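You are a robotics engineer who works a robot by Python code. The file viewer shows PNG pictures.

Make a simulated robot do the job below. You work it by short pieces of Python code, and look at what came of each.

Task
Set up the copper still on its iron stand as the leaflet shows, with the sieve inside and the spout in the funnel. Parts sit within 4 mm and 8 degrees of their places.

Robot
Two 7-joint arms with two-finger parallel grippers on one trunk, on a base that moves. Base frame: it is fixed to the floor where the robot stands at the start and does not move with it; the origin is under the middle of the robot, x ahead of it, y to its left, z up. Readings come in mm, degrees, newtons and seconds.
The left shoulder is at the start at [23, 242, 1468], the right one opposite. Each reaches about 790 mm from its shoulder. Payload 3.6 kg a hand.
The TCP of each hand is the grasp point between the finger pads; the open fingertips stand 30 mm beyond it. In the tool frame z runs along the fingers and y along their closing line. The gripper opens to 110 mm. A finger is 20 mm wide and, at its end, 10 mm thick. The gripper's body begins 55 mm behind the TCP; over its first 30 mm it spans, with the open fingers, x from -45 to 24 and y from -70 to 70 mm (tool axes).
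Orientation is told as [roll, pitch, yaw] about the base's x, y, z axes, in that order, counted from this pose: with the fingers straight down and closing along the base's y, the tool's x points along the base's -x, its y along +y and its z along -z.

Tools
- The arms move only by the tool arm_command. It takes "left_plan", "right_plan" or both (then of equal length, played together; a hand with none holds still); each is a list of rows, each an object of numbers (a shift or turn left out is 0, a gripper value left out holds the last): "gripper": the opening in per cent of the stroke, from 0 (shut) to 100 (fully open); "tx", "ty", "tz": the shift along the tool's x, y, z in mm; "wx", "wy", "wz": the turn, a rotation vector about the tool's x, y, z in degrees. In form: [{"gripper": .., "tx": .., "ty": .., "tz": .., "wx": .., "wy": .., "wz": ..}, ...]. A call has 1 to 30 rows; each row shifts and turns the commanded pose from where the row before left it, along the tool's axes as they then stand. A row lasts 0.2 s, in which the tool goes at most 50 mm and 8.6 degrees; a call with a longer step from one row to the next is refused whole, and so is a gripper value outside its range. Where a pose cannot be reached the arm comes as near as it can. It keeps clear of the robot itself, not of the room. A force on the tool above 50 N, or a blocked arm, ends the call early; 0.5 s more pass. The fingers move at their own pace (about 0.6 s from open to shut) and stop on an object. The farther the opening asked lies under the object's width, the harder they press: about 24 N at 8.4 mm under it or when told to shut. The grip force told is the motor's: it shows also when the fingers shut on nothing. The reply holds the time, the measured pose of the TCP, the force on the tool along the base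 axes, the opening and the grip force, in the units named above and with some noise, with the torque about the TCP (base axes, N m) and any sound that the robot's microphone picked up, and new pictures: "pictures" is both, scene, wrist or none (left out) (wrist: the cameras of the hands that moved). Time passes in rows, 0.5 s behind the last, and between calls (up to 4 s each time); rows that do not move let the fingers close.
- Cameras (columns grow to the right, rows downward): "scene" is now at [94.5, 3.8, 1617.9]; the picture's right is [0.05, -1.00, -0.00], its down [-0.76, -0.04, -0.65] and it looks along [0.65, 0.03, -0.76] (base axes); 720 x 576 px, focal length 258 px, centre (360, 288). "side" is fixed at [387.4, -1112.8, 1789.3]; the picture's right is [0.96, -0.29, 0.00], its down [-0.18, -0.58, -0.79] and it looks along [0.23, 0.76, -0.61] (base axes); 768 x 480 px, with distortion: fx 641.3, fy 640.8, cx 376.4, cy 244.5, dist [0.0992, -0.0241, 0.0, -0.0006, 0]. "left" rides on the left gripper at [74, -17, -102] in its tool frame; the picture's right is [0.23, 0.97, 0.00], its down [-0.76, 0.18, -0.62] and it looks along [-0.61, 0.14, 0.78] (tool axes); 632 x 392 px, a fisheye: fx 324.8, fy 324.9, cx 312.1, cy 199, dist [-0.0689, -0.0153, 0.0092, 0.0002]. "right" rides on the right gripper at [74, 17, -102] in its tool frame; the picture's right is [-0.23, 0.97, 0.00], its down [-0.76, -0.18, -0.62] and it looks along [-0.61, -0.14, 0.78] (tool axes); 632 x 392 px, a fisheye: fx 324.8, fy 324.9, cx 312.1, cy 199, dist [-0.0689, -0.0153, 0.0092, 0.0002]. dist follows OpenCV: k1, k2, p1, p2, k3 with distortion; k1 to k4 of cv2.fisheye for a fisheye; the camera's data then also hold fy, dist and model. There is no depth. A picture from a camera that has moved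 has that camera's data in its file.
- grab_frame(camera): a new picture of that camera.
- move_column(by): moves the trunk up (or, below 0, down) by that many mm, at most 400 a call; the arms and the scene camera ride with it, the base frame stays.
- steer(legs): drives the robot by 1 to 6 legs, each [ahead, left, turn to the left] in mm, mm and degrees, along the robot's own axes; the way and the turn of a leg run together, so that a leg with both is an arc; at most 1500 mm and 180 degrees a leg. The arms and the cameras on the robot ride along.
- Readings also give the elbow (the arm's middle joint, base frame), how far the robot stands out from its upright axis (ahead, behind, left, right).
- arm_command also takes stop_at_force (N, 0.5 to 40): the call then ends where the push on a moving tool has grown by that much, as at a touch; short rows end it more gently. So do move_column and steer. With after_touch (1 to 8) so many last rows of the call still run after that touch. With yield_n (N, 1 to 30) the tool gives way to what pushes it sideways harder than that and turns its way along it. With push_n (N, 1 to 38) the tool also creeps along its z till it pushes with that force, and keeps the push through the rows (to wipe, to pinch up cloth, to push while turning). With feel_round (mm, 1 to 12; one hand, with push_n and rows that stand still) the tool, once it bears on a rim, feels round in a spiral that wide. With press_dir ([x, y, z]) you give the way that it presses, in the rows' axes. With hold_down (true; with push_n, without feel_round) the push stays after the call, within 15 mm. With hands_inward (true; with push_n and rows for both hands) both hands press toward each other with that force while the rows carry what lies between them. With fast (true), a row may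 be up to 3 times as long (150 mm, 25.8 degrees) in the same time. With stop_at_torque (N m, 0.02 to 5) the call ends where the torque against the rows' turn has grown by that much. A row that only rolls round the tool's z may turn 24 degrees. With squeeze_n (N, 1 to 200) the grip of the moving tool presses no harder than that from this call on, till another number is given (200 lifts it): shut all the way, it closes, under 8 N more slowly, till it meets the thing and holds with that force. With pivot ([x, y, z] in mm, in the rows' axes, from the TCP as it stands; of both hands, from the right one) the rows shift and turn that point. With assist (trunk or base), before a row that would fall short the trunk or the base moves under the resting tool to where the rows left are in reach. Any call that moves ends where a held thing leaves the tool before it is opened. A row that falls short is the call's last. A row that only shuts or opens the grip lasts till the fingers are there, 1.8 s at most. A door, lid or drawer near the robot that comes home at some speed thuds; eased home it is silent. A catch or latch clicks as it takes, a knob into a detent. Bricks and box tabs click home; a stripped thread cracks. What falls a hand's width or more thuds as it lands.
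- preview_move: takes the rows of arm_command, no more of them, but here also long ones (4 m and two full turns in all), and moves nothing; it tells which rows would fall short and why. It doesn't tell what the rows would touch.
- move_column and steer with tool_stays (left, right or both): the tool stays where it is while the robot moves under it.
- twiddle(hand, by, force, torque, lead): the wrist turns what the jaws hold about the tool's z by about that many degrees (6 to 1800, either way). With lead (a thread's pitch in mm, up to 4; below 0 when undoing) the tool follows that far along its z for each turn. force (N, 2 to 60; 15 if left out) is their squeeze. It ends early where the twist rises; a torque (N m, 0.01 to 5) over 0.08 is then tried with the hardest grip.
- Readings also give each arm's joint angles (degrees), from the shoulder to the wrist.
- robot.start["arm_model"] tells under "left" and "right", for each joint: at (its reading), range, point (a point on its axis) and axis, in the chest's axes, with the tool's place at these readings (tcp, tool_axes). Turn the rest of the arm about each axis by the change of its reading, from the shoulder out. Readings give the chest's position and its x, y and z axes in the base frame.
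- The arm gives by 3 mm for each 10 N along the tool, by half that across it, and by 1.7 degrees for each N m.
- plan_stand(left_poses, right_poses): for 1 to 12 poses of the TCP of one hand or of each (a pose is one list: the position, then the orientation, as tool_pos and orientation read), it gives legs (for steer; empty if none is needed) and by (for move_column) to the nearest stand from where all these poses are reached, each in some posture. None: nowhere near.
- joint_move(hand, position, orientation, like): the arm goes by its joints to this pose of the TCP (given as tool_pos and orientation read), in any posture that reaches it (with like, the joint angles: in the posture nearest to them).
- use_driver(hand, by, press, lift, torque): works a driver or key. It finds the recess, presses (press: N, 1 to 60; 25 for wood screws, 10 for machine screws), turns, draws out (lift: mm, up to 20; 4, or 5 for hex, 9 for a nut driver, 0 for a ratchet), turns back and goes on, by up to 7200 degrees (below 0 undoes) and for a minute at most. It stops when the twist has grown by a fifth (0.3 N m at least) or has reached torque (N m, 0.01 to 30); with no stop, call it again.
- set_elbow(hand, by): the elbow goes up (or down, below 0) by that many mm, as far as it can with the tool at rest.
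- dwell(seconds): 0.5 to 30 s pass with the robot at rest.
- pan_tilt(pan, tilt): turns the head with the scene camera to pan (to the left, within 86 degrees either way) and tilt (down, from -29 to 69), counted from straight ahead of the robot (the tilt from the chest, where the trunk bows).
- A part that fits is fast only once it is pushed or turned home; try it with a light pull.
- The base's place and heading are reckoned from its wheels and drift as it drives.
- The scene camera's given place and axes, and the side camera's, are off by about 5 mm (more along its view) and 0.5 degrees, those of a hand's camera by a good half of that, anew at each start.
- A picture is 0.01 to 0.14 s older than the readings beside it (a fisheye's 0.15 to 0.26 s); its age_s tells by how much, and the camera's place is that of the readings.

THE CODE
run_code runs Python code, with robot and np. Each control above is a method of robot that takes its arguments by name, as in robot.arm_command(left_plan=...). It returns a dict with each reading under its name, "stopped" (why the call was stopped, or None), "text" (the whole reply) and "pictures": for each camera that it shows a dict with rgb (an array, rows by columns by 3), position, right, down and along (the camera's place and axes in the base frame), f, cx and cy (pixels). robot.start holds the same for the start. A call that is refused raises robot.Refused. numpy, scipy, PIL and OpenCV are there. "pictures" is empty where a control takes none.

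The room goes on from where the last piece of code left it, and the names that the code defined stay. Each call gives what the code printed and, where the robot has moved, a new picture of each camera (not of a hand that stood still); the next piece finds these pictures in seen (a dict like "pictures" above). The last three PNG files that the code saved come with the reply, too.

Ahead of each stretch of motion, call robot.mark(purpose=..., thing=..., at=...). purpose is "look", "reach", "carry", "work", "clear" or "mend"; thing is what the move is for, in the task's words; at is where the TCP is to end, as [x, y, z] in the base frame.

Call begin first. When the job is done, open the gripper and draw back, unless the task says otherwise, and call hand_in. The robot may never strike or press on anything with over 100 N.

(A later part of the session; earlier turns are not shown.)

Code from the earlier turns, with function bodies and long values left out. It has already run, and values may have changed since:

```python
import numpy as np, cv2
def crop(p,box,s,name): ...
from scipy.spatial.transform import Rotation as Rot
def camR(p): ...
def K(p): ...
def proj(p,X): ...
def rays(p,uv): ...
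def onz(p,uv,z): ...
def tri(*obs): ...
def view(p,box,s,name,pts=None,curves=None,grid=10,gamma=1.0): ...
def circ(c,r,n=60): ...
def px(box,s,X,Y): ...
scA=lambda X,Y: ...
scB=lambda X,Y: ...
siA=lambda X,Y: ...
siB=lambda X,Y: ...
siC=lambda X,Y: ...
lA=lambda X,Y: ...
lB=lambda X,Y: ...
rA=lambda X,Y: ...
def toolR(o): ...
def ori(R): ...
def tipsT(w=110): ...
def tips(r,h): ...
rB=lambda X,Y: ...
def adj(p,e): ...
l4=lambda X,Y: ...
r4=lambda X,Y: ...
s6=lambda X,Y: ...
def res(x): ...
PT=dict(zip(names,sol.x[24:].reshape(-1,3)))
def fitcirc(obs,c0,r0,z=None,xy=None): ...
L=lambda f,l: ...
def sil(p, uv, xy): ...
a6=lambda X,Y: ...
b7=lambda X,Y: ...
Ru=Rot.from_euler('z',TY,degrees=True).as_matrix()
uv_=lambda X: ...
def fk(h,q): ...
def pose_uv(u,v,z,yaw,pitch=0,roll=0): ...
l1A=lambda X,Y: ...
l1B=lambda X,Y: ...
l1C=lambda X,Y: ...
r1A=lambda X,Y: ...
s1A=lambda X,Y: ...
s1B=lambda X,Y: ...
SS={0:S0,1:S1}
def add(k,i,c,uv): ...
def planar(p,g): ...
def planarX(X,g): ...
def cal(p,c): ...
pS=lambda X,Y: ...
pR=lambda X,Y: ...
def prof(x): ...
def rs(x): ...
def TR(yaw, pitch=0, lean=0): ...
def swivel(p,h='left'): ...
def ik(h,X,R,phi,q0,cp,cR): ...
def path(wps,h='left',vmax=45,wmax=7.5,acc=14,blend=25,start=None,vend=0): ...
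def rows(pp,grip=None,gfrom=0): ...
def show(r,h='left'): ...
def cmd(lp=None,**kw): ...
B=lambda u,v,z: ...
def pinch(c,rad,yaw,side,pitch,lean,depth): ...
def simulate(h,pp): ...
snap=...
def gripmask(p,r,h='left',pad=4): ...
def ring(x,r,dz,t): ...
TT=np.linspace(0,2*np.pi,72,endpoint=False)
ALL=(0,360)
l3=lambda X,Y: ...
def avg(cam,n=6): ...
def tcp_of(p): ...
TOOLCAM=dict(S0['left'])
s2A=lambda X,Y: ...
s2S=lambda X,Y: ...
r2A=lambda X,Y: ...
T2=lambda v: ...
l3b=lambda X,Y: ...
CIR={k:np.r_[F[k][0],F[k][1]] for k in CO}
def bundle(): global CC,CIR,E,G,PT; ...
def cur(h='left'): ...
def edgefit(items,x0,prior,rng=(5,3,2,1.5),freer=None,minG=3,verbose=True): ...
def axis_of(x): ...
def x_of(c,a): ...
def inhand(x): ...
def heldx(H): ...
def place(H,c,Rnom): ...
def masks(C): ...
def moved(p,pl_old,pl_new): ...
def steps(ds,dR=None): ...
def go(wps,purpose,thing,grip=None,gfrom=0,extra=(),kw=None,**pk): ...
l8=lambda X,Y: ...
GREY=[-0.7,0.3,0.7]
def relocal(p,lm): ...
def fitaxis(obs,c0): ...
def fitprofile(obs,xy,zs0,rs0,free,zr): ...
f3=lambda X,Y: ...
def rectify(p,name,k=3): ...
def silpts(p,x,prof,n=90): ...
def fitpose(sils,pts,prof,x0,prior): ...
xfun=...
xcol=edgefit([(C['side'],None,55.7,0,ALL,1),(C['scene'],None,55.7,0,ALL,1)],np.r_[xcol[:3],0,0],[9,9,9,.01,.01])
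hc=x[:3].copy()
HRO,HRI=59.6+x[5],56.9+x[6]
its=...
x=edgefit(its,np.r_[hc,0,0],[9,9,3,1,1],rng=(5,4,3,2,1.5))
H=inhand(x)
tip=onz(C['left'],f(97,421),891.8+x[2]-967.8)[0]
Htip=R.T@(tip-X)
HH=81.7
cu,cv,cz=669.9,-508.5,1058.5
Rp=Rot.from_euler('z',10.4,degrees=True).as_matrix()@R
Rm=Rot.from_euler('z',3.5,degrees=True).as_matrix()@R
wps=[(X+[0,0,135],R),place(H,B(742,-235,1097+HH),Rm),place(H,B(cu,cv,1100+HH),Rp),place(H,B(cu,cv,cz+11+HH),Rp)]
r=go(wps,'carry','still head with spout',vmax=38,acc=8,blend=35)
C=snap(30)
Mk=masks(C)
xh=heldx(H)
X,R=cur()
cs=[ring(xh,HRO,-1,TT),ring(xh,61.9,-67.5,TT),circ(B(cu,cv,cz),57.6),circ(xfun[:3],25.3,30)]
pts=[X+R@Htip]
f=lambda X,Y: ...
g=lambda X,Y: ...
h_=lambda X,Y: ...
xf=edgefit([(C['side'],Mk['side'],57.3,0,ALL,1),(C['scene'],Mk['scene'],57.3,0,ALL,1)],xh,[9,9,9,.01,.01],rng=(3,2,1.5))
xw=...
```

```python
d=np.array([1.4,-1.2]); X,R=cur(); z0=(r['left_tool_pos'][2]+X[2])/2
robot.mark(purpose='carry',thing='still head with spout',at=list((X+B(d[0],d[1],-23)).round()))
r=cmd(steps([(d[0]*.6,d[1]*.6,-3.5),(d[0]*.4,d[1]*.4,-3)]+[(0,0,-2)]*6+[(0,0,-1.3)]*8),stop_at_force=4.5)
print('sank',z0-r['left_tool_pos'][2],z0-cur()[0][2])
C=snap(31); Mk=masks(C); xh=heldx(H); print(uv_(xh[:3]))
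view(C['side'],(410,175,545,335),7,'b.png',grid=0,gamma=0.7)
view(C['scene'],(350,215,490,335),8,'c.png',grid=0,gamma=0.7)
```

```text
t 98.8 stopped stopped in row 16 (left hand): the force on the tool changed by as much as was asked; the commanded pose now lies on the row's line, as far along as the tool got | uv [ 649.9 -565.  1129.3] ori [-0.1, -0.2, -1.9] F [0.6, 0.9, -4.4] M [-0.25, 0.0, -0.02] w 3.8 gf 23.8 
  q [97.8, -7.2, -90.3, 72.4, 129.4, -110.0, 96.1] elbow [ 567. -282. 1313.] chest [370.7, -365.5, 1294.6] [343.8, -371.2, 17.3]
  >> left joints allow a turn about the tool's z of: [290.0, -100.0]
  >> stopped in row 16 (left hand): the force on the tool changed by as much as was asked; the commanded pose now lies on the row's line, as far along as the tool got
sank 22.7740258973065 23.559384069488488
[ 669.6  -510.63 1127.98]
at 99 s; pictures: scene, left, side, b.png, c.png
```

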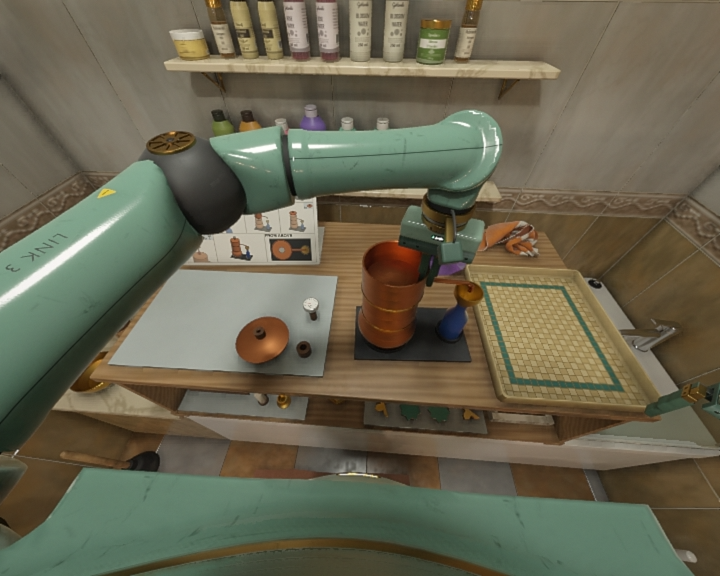

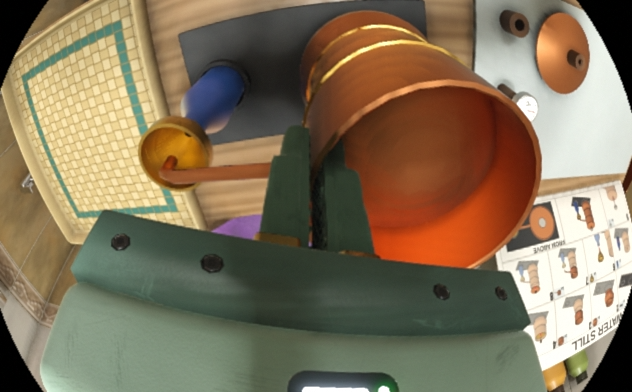

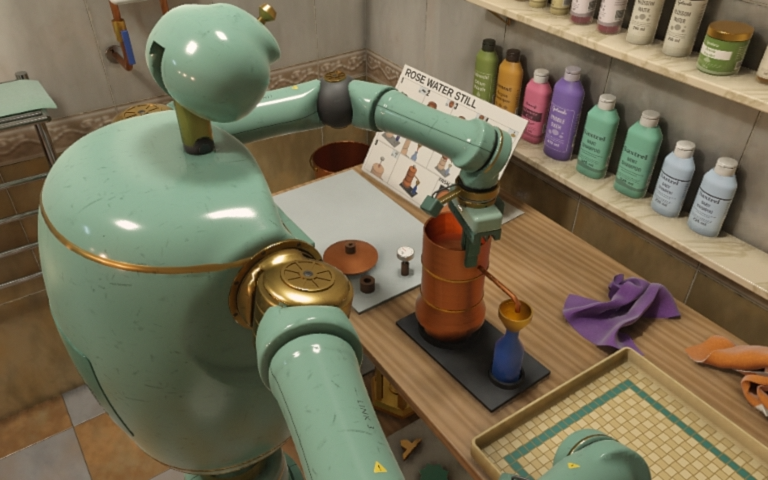

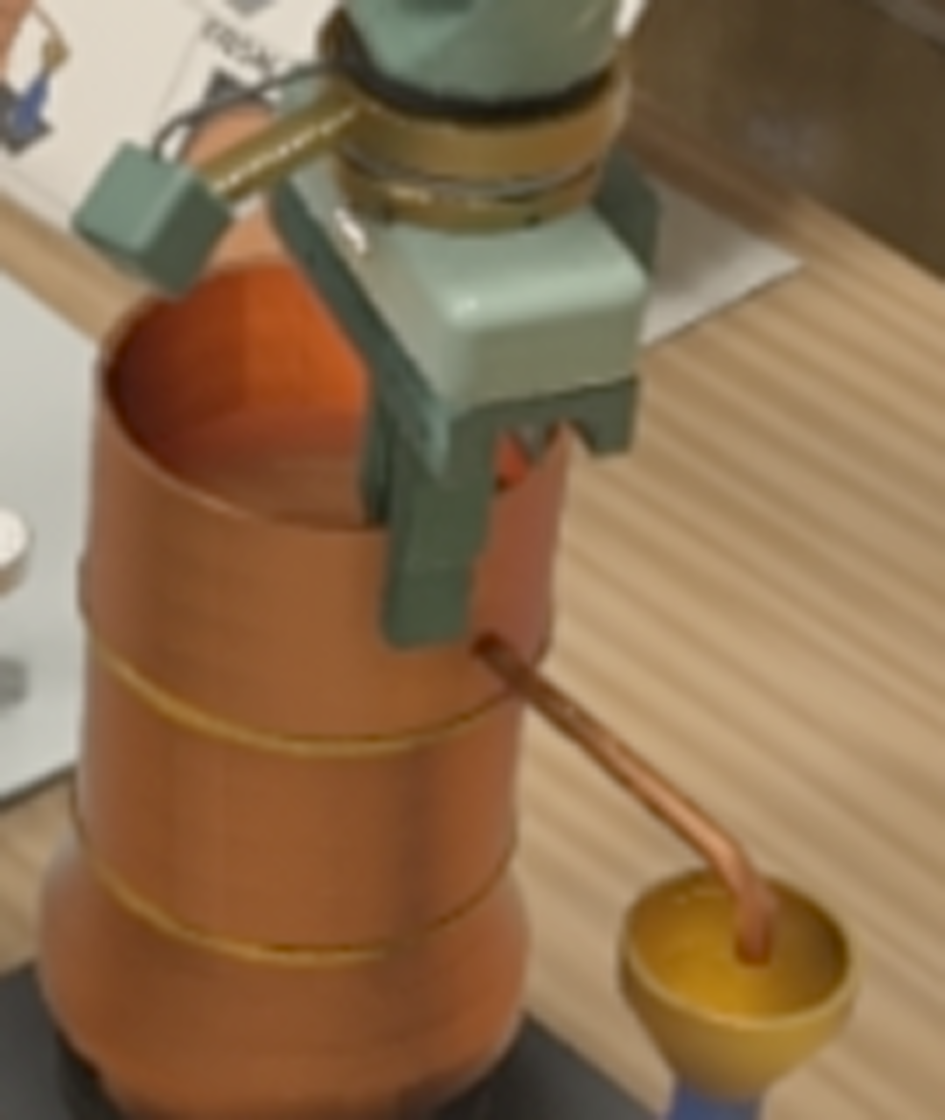

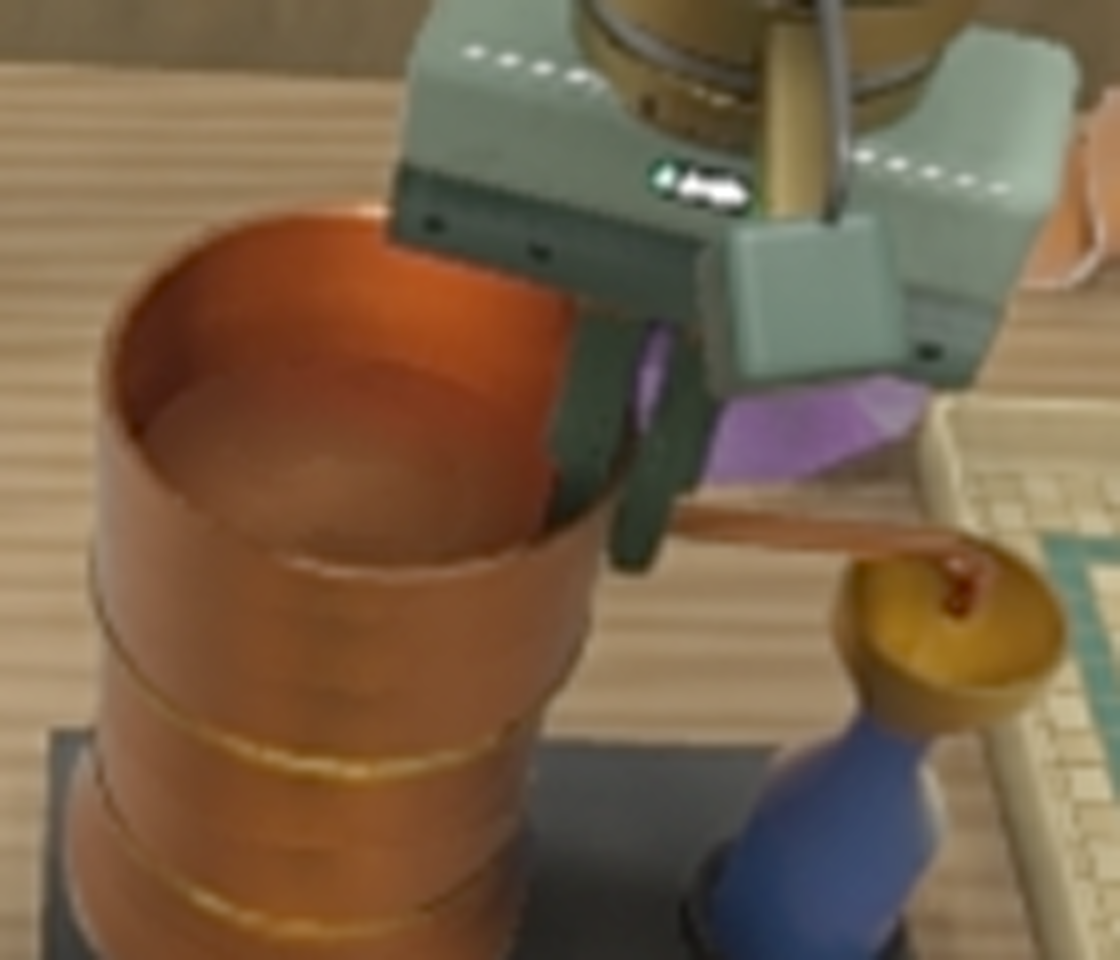

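```python
X,R=cur()
robot.mark(purpose='clear',thing='still head with spout',at=list((X+[0,0,65]).round()))
r=cmd([{'tz':0.7},{'gripper':24/1.1},{'tx':0}])
C=snap(32); Mk=masks(C)
lk=PT['lidknob'].copy(); Rg=TR(-5); Xg=lk+[0,0,15]
X,R=cur()
wps=[(X+[0,0,66],R),(B(640,-385,1192),TR(-13)),(Xg+[0,0,105],Rg),(Xg+[0,0,45],Rg)]
r=go(wps,'reach','lid',grip=46,gfrom=4,blend=28)
C=snap(33); Mk=masks(C)
xhead=edgefit([(C['side'],None,57.3,0,ALL,1),(C['scene'],None,57.3,0,ALL,1)],np.r_[B(cu,cv,1128),0,0],[9,9,9,.01,.01],rng=(3,2,1.5),freer=[57.3])
xl=edgefit([(C['left'],Mk['left'],62.6,0,ALL,GREY)],np.r_[CIR['lid'][:3],0,0],[9,9,.1,.01,.01],freer=[62.6])
view(C['left'],(200,0,430,190),5,'a.png',curves=[ring(xl,62.6+xl[5],0,TT),ring(xl,12,33.5,TT[::2])],grid=20)
view(C['side'],(410,195,545,345),7,'b.png',curves=[ring(xhead,57.3+xhead[5],0,TT)],grid=0,gamma=0.7)
view(C['scene'],(350,225,490,335),8,'c.png',curves=[ring(xhead,57.3+xhead[5],0,TT)],grid=0,gamma=0.7)
```

```text
t 99.6 stopped None | uv [ 649.6 -564.6 1128.8] ori [-0.1, -0.1, -1.9] F [0.3, 0.2, 0.3] M [-0.03, -0.02, -0.02] w 23.9 gf 0.0 
  q [97.8, -7.1, -90.3, 72.4, 129.4, -110.0, 96.1] elbow [ 571. -289. 1315.] chest [370.4, -365.6, 1294.6] [343.8, -371.2, 17.3]
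  >> left_mean force: [-0.38, -0.33, 0.02]
  >> right_mean force: [0.38, 0.08, -0.12]
  >> left joints allow a turn about the tool's z of: [290.0, -100.0]
15 every row is in reach
t 103.1 stopped None | uv [ 631.7 -215.   988.6] ori [-0.1, 0.0, 12.2] F [0.0, 0.0, -1.1] M [0.01, -0.01, -0.01] w 45.7 gf 0.0 
  q [76.8, 53.5, -90.6, 112.0, 104.5, -96.7, 84.0] elbow [ 465.   14. 1231.] chest [370.3, -365.3, 1295.0] [343.8, -371.2, 17.3]
  >> left joints allow a turn about the tool's z of: [260.0, -90.0]
aim [ 629.19 -215.58  989.53] got [ 631.85 -214.78  988.59] rot err [-0.12 -0.01 -0.06]
fit uv [ 670.6 -508.2 1125.1] lean(u,v) deg [ 0. -0.] dr [-0.35] [(97, 0.45), (103, 0.34)]
fit uv [ 631.4 -216.9  896.1] lean(u,v) deg [0. 0.] dr [-0.13] [(94, 0.02)]
at 103 s; pictures: scene, left, side, a.png, b.png, c.png
```

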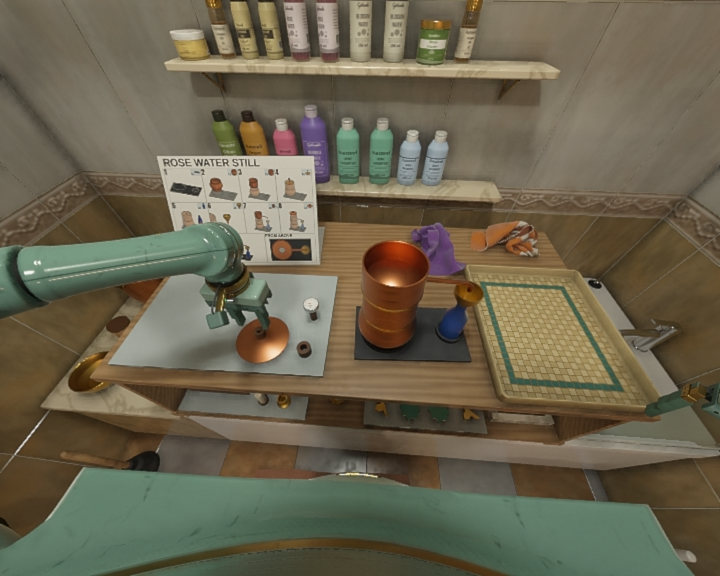

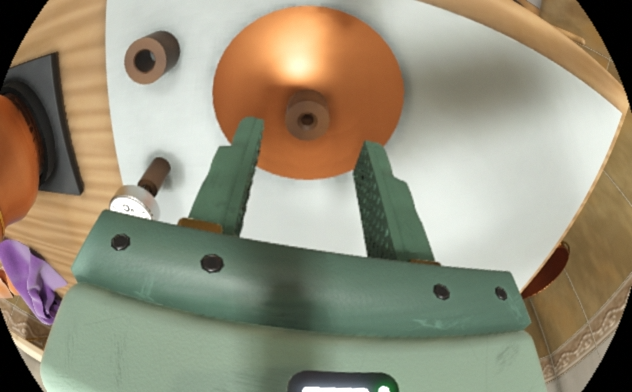

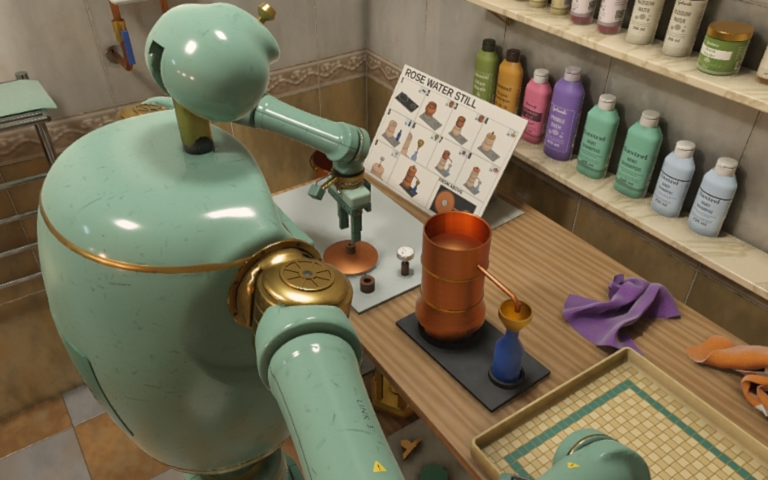

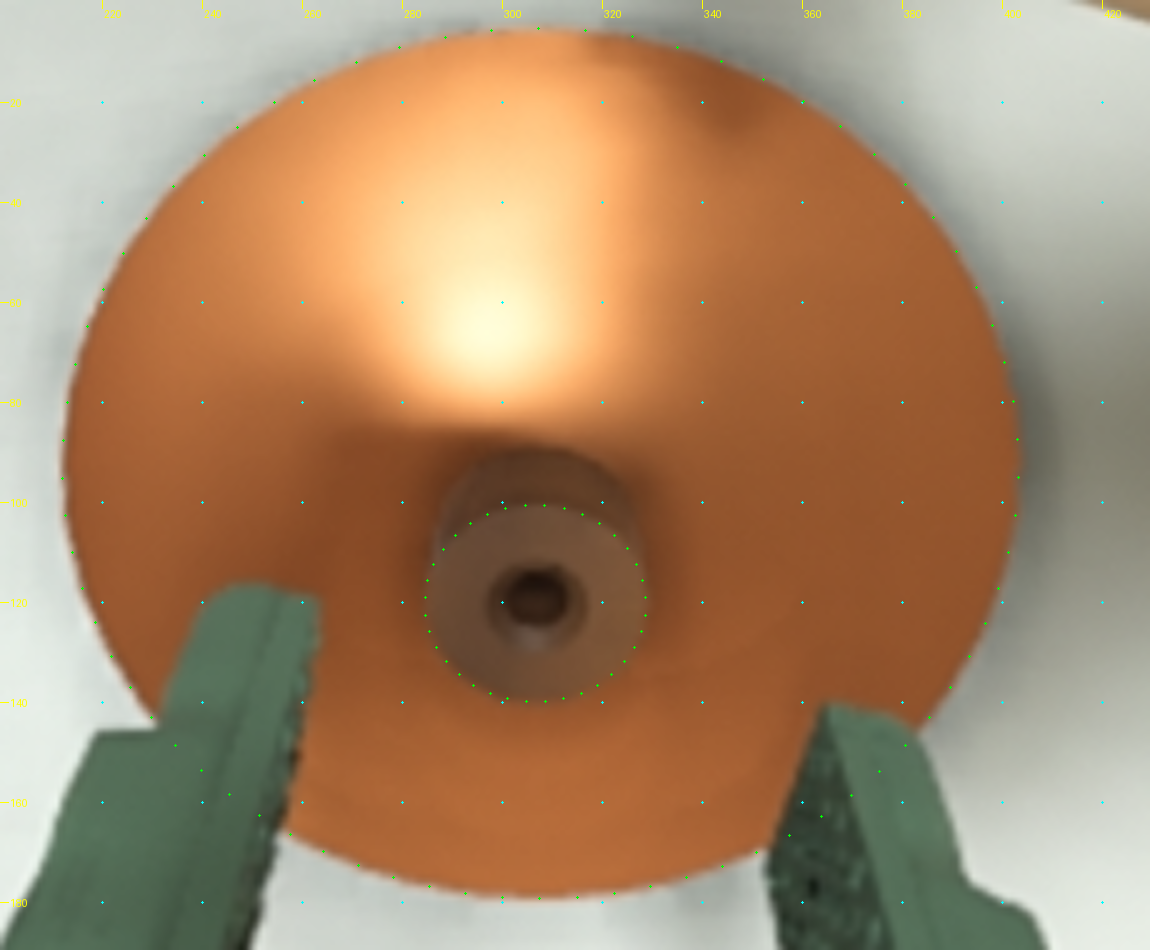

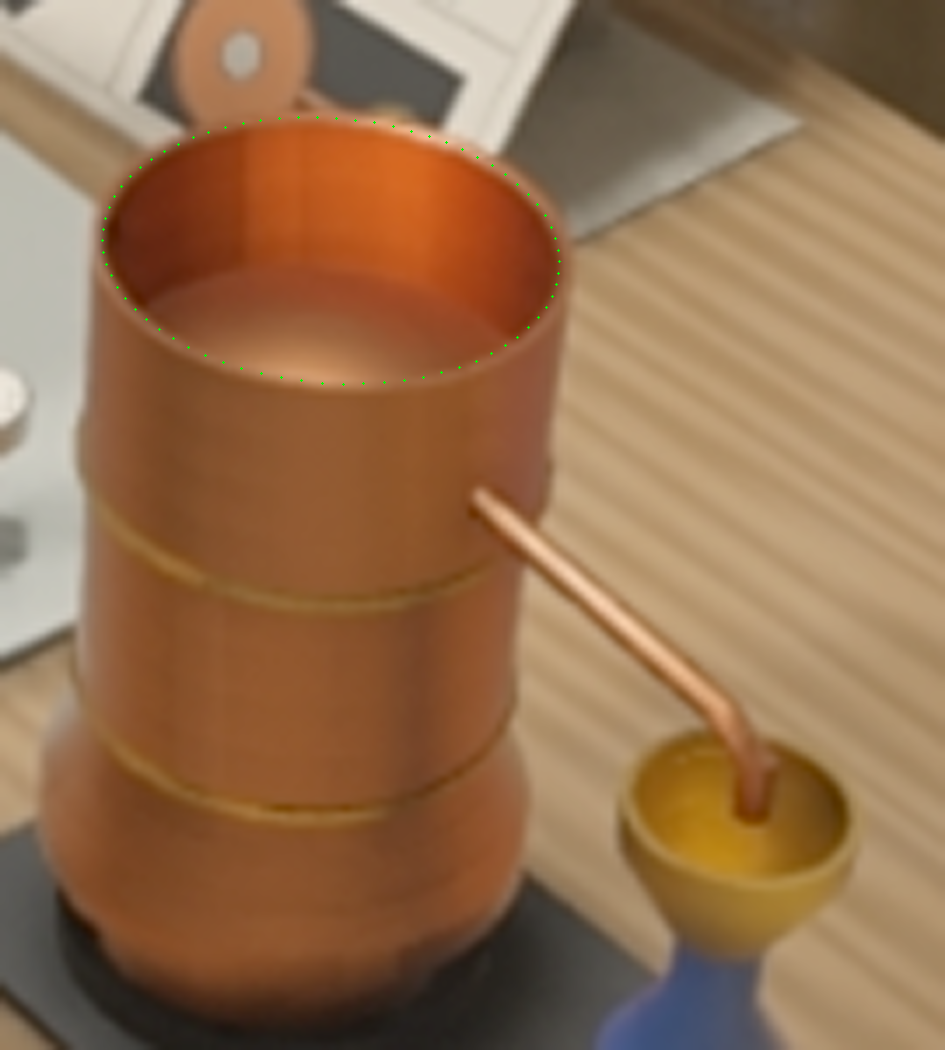

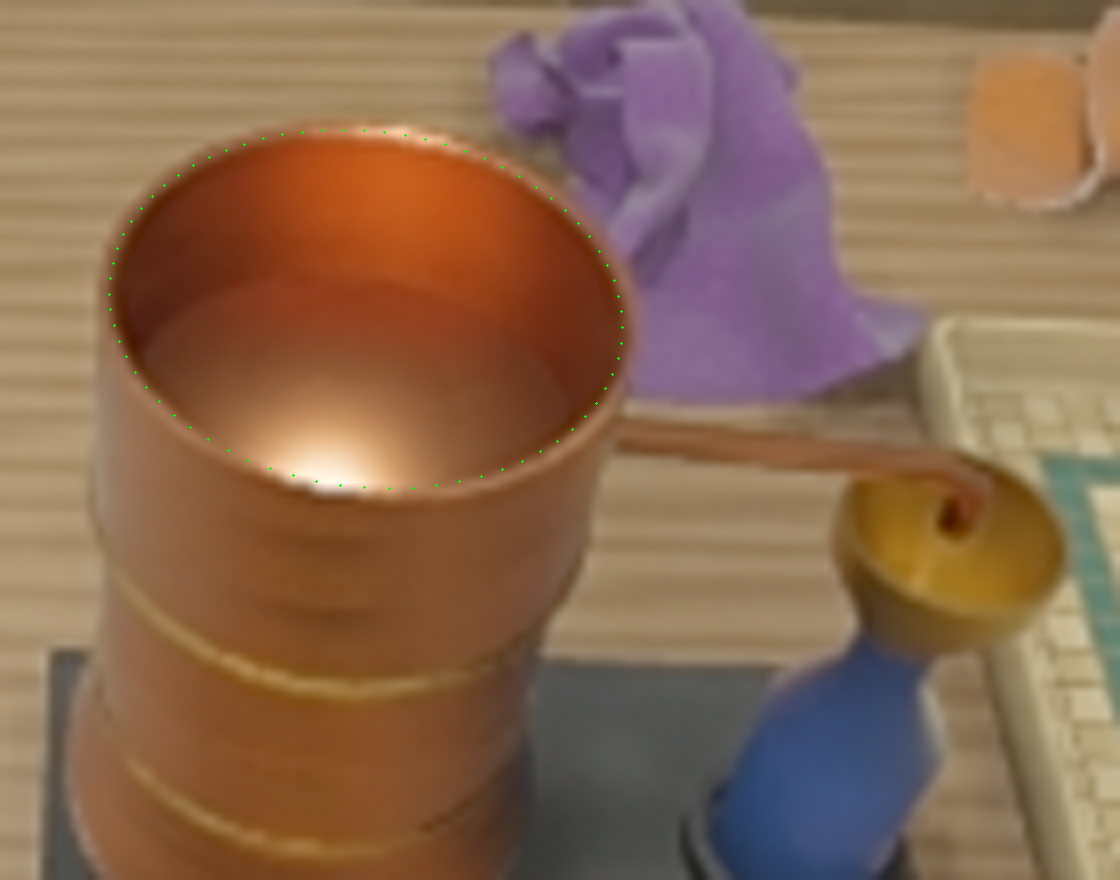

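```python
g=lambda X,Y:px((410,195),7,X,Y); h_=lambda X,Y:px((350,225),8,X,Y)
xw=fitpose([(C['side'],L(g,[(93,270),(84,400),(568,300),(555,440)])),(C['scene'],L(h_,[(97,330),(95,450),(618,400),(592,520)]))],[],([-66,-1],[60.,60.]),np.r_[B(cu,cv,1127),0,0],[5,5,.01,.01,.01])
L32=cal(SS[32]['left'],'left'); m32=gripmask(TOOLCAM,{'left_tool_pos':[0,0,0],'left_orientation':ori(np.eye(3)),'left_grip_width':24},pad=6)
x32=edgefit([(L32,m32,HRO,-1,(60,300),GREY),(L32,m32,HRO,-1,(-50,40),-1),(L32,m32,61.9,-67.5,(-40,40),-1)],np.r_[B(cu,cv,1127),0,0],[9,9,3,1,1])
Xg=np.r_[xl[:2],945]
r=go([(Xg,Rg)],'reach','lid',extra=[{'tx':0},{'gripper':0},{'tx':0}],acc=8)
C=snap(34); Mk=masks(C)
xl=edgefit([(C['left'],Mk['left'],62.5,0,ALL,GREY)],xl[:5],[9,9,2,.3,.3])
view(C['left'],(180,0,450,230),5,'a.png',curves=[ring(xl,62.5,0,TT),ring(xl,12,33.5,TT[::2])],grid=20)
```

```text
pose uv [ 671.1 -508.6 1127. ] lean [0. 0.] res [-0.2  0.2 -0.4  0.3  0.   0.  -0.5  0.7]
fit uv [ 669.5 -510.8 1127.8] lean(u,v) deg [-0.3 -0.1] dr [] [(35, 0.26), (21, 0.25), (22, 0.15)]
8 every row is in reach
t 105.0 stopped None | uv [ 630.5 -216.4  944.6] ori [-0.1, 0.1, 12.2] F [-0.2, -0.4, -0.5] M [0.0, -0.01, 0.06] w 22.9 gf 23.7 
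  q [71.3, 51.6, -91.3, 108.3, 97.6, -91.5, 81.3] elbow [ 463.    8. 1208.] chest [370.4, -365.2, 1295.0] [343.8, -371.2, 17.3]
  >> left_mean force: [0.21, 0.17, -0.11]
  >> right_mean force: [-0.23, -0.13, -0.19]
  >> left joints allow a turn about the tool's z of: [250.0, -90.0]
aim [ 631.41 -216.87  945.  ] got [ 632.15 -214.88  943.57] rot err [ 0.01 -0.05 -0.1 ]
fit uv [ 632.4 -214.7  896.1] lean(u,v) deg [0.  0.1] dr [] [(93, 0.24)]
at 105 s; pictures: scene, left, side, a.png
```

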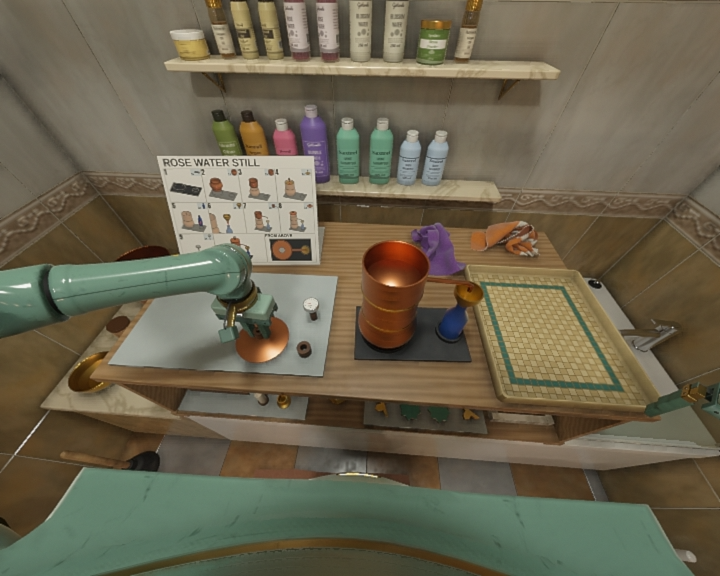

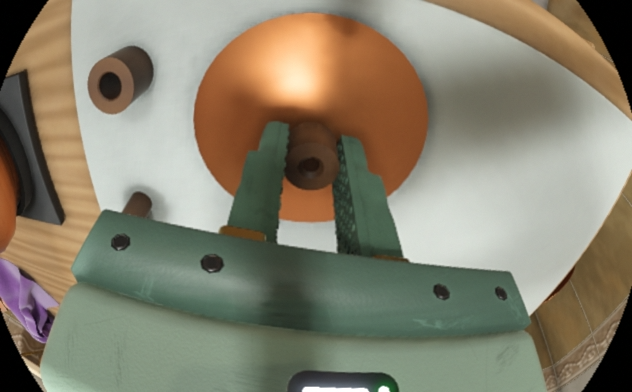

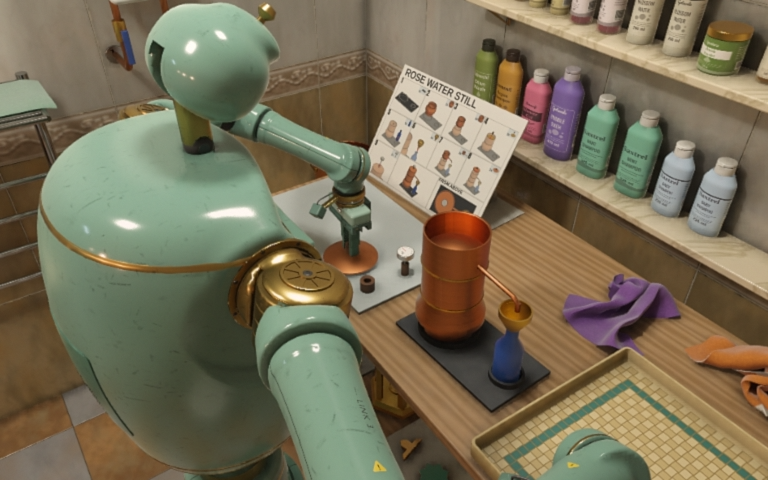

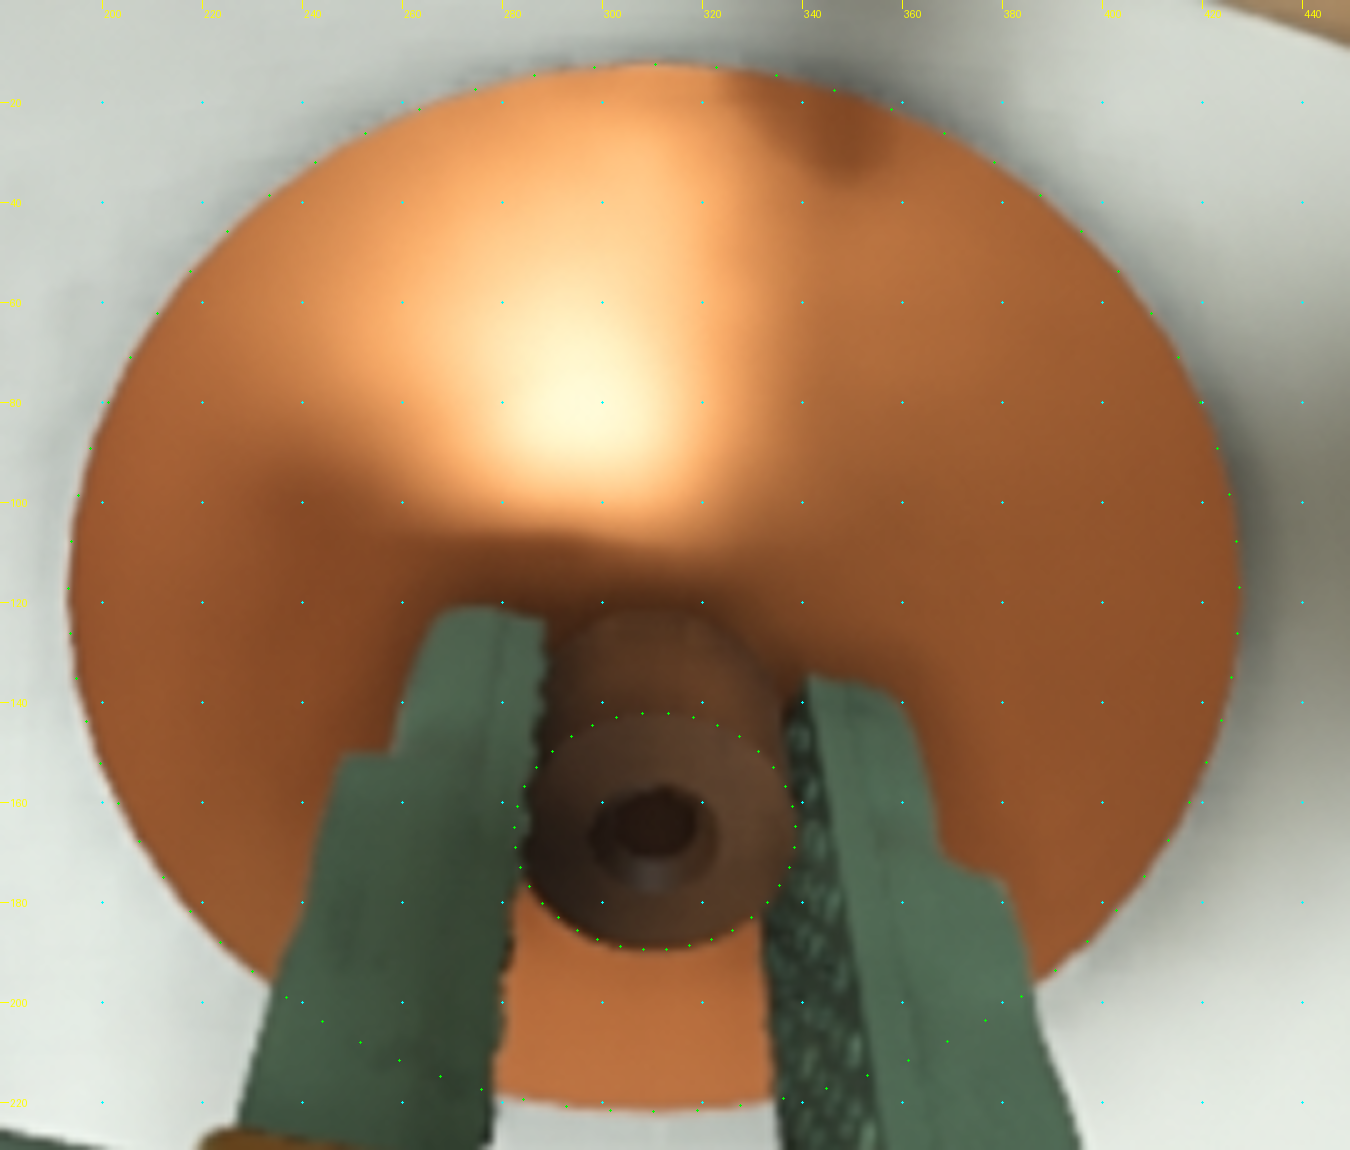

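```python
H=inhand(xl); LB=9.8; hu,hv,hz=670.3,-509.1,1127.5
X,R=cur()
wps=[(X+[0,0,120],R),place(H,B(652,-345,1165+LB),TR(-17)),place(H,B(hu,hv,1168+LB),TR(-27)),place(H,B(hu,hv,hz+9+LB),TR(-27))]
r=go(wps,'carry','lid',vmax=40,acc=9,blend=35)
C=snap(35); Mk=masks(C); xh=heldx(H)
cs=[ring(xh,62.5,0,TT),ring(xh,12,33.5,TT[::3]),circ(B(hu,hv,hz),59.7),circ(B(hu,hv,hz-67.5),61.9)]
view(C['left'],(120,0,560,230),3,'a.png',curves=cs,pts=np.array([PT[k] for k in('stBR','stBL','stFR','matBR','thermo')]),grid=20,gamma=0.8)
view(C['side'],(410,180,510,280),10,'b.png',curves=cs,grid=0,gamma=0.7)
view(C['scene'],(350,215,450,315),10,'c.png',curves=cs,grid=0,gamma=0.7)
```

```text
18 every row is in reach
t 109.1 stopped None | uv [ 667.4 -511.6 1194.2] ori [0.1, -0.3, -9.3] F [0.0, 0.0, -1.6] M [0.0, 0.0, -0.03] w 22.9 gf 23.9 
  q [104.2, 1.4, -86.8, 77.1, 138.6, -117.6, 89.4] elbow [ 571. -240. 1350.] chest [370.6, -365.3, 1294.6] [343.8, -371.2, 17.3]
  >> left joints allow a turn about the tool's z of: [290.0, -110.0]
aim [ 669.89 -509.27 1193.79] got [ 667.1  -511.5  1193.23] rot err [-0.09 -0.2   0.34]
at 109 s; pictures: scene, left, side, a.png, b.png, c.png
```

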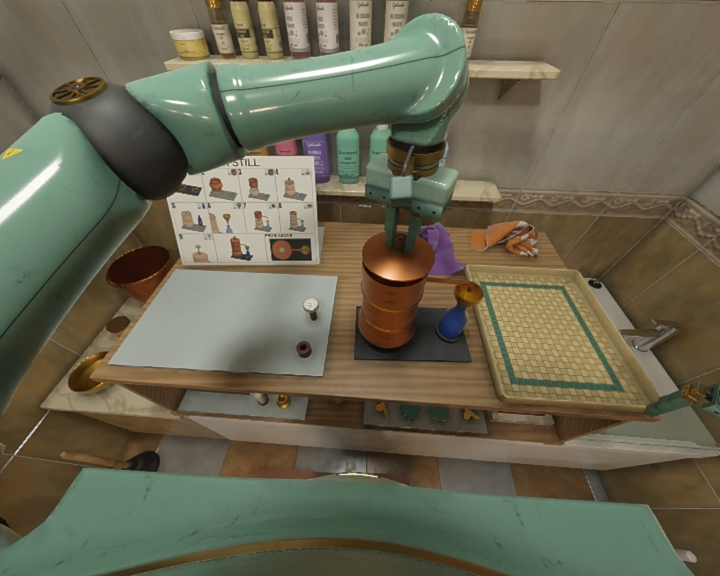

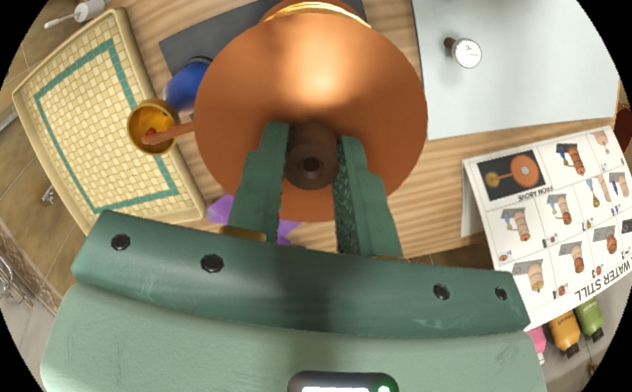

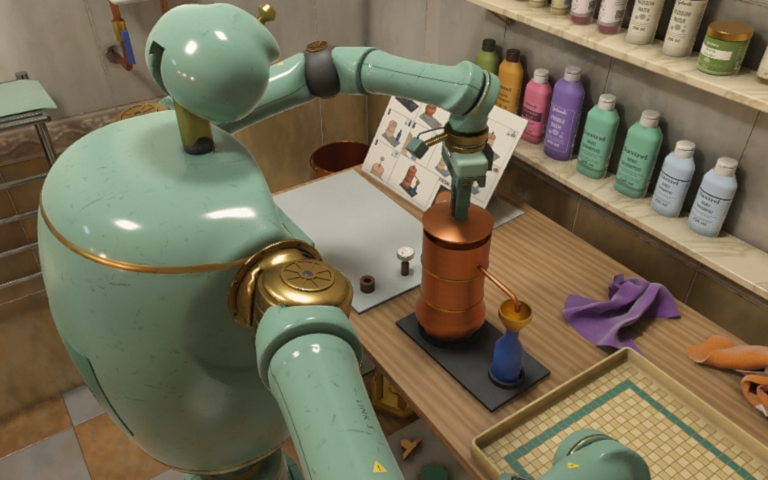

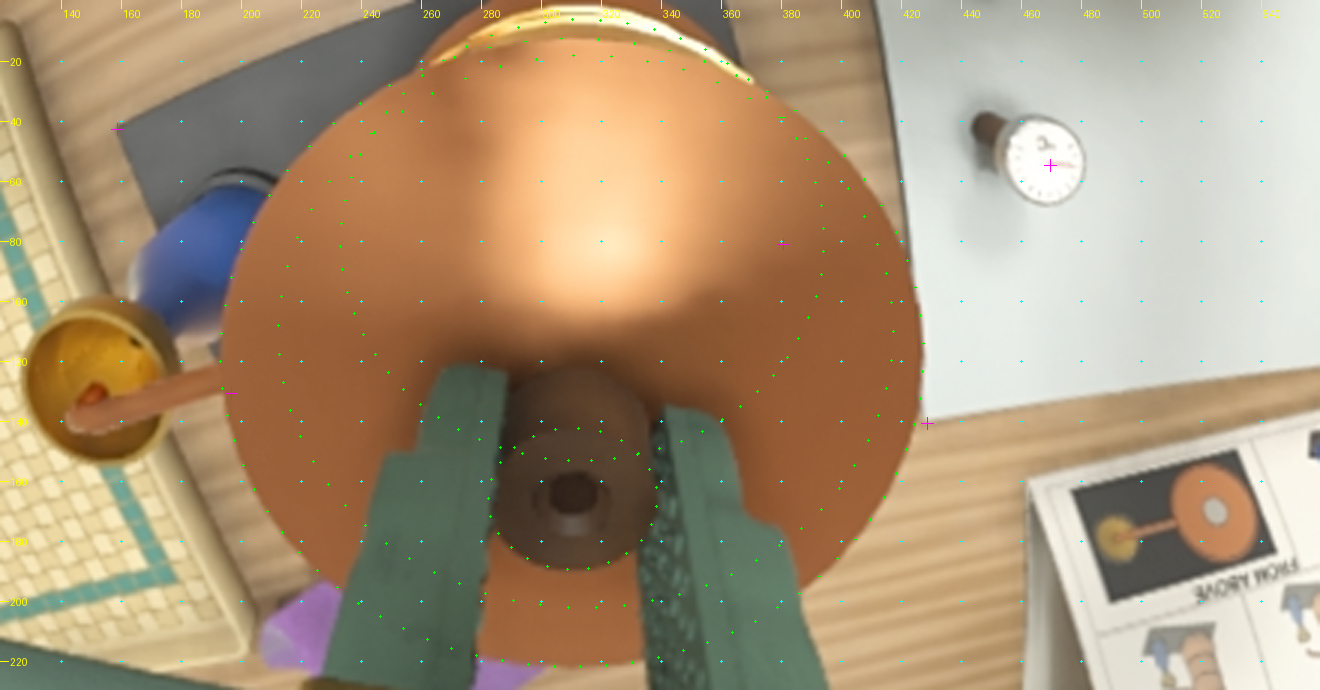

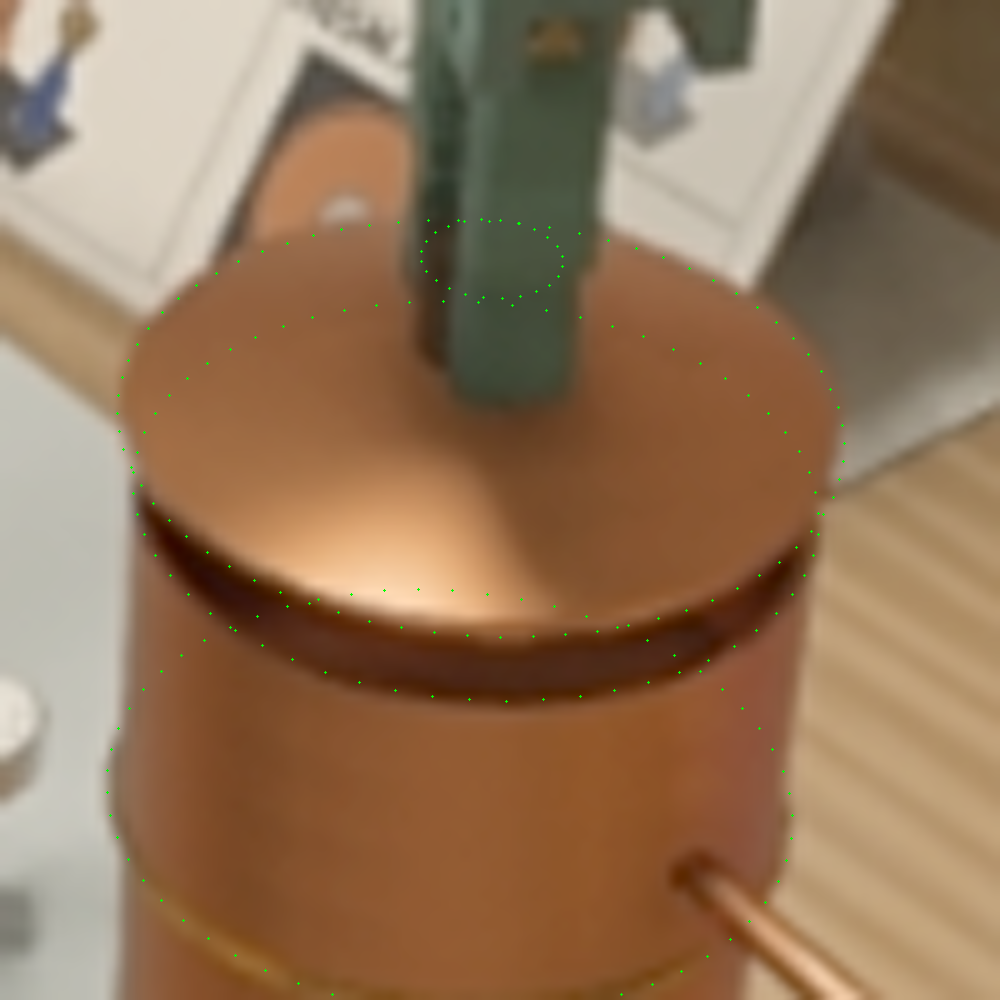

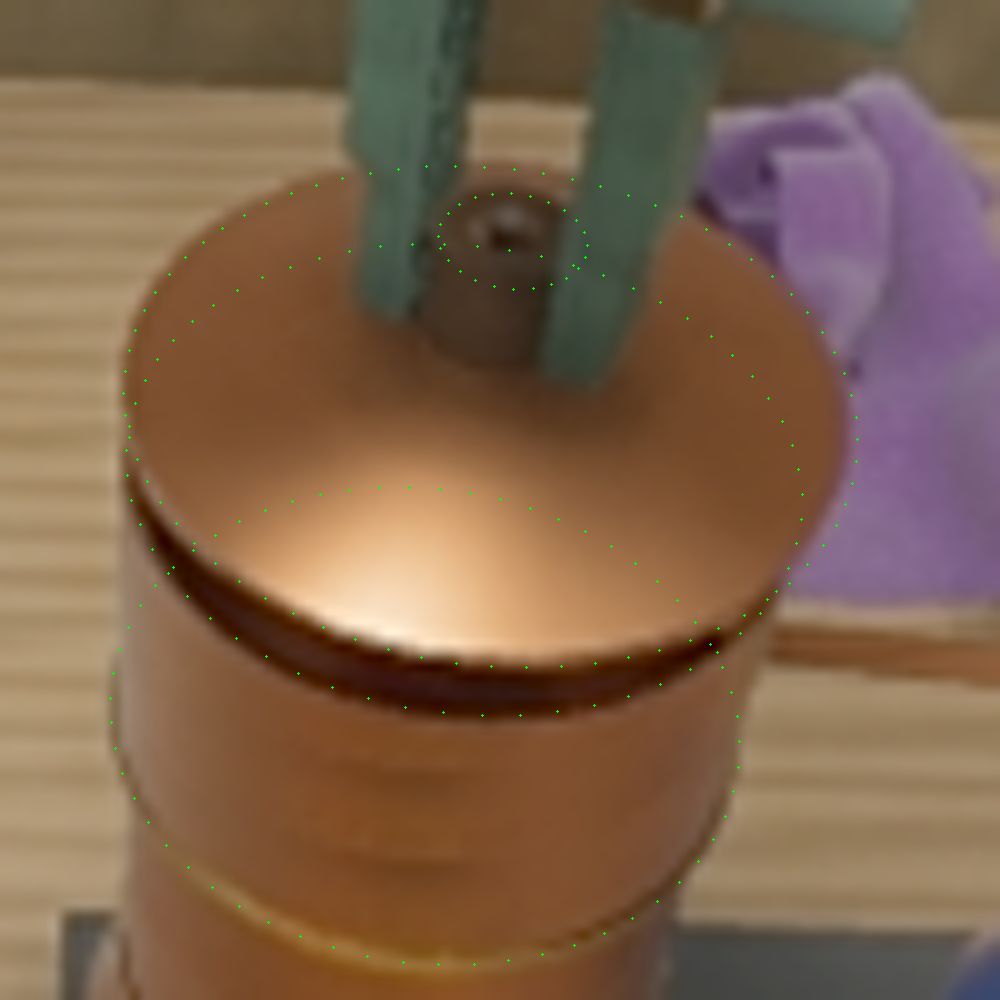

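```python
f=lambda X,Y:px((120,0),3,X,Y)
print('hand',uv_(xh[:3]))
q,Tm=relocal(C['left'],dict(stFR=f(117,126),matBR=f(924,421),thermo=f(1046,162))); print('relocalised',uv_(Tm(xh[:3])))
xf=edgefit([(C['side'],Mk['side'],62.5,0,(75,285),0),(C['side'],Mk['side'],62.5,0,(-60,60),-1),(C['scene'],Mk['scene'],62.5,0,(75,285),0),(C['scene'],Mk['scene'],62.5,0,(-60,60),-1)],xh,[9,9,9,.01,.01],rng=(3,2,1.5),freer=[62.5])
xg=edgefit([(C['side'],None,57.5,0,(-65,65),1),(C['scene'],None,57.5,0,(-65,65),1)],np.r_[B(hu,hv,hz),0,0],[9,9,.5,.01,.01],rng=(3,2,1.5),freer=[57.5])
view(C['left'],(250,0,385,45),10,'a.png',curves=[circ(B(hu,hv,hz-67.5),61.9,120),circ(B(cu,cv,986),59.5,90)],grid=0)
```

```text
hand [ 667.68 -511.4  1145.74]
relocal shift [0.94 0.46 1.58] rot [-0.02  0.07 -0.05] res [-0.2  0.2  0.1 -0.2  0.2  0.1]
relocalised [ 668.72 -510.79 1147.36]
fit uv [ 668.4 -510.1 1146.8] lean(u,v) deg [-0.2  0.1] dr [-0.05] [(52, 0.16), (39, 0.38), (47, 0.15), (39, 0.16)]
fit uv [ 670.1 -509.  1127.1] lean(u,v) deg [-0. -0.] dr [2.71] [(44, 0.14), (44, 0.18)]
at 109 s; pictures: a.png
```

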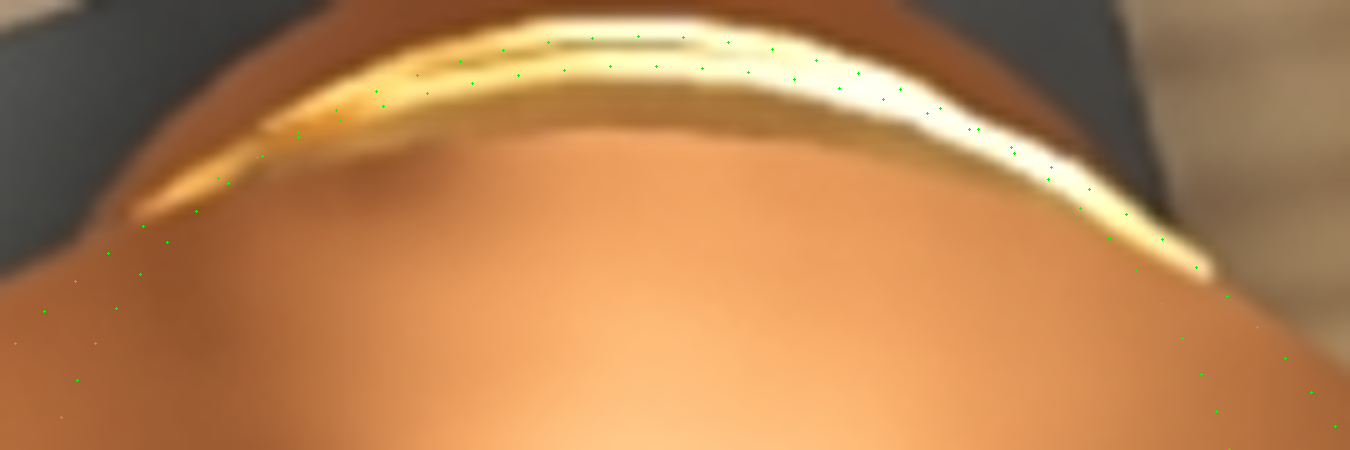

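```python
d=np.array([1.6,1.3]); X,R=cur(); z0=(r['left_tool_pos'][2]+X[2])/2
robot.mark(purpose='carry',thing='lid',at=list((X+B(d[0],d[1],-19)).round()))
r=cmd(steps([(d[0]*.6,d[1]*.6,-3),(d[0]*.4,d[1]*.4,-3)]+[(0,0,-2)]*4+[(0,0,-1.3)]*8),stop_at_force=3.5)
print('sank',z0-r['left_tool_pos'][2],z0-cur()[0][2])
C=snap(36); Mk=masks(C); xh=heldx(H); print(uv_(xh[:3]))
view(C['side'],(410,180,510,280),8,'b.png',grid=0,gamma=0.7)
view(C['scene'],(350,215,450,315),8,'c.png',grid=0,gamma=0.7)
```

```text
t 112.1 stopped stopped in row 13 (left hand): the force on the tool changed by as much as was asked; the commanded pose now lies on the row's line, as far along as the tool got | uv [ 671.9 -509.7 1175.5] ori [0.1, -0.3, -9.3] F [-0.1, -0.3, -0.6] M [-0.01, 0.03, 0.0] w 22.8 gf 23.4 
  q [102.0, 1.7, -87.4, 77.5, 135.7, -116.0, 88.4] elbow [ 576. -242. 1341.] chest [370.6, -365.4, 1294.6] [343.8, -371.2, 17.3]
  >> left joints allow a turn about the tool's z of: [290.0, -110.0]
  >> stopped in row 13 (left hand): the force on the tool changed by as much as was asked; the commanded pose now lies on the row's line, as far along as the tool got
sank 18.216554298327992 18.33371394879805
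[ 671.48 -511.01 1127.89]
at 112 s; pictures: scene, left, side, b.png, c.png
```

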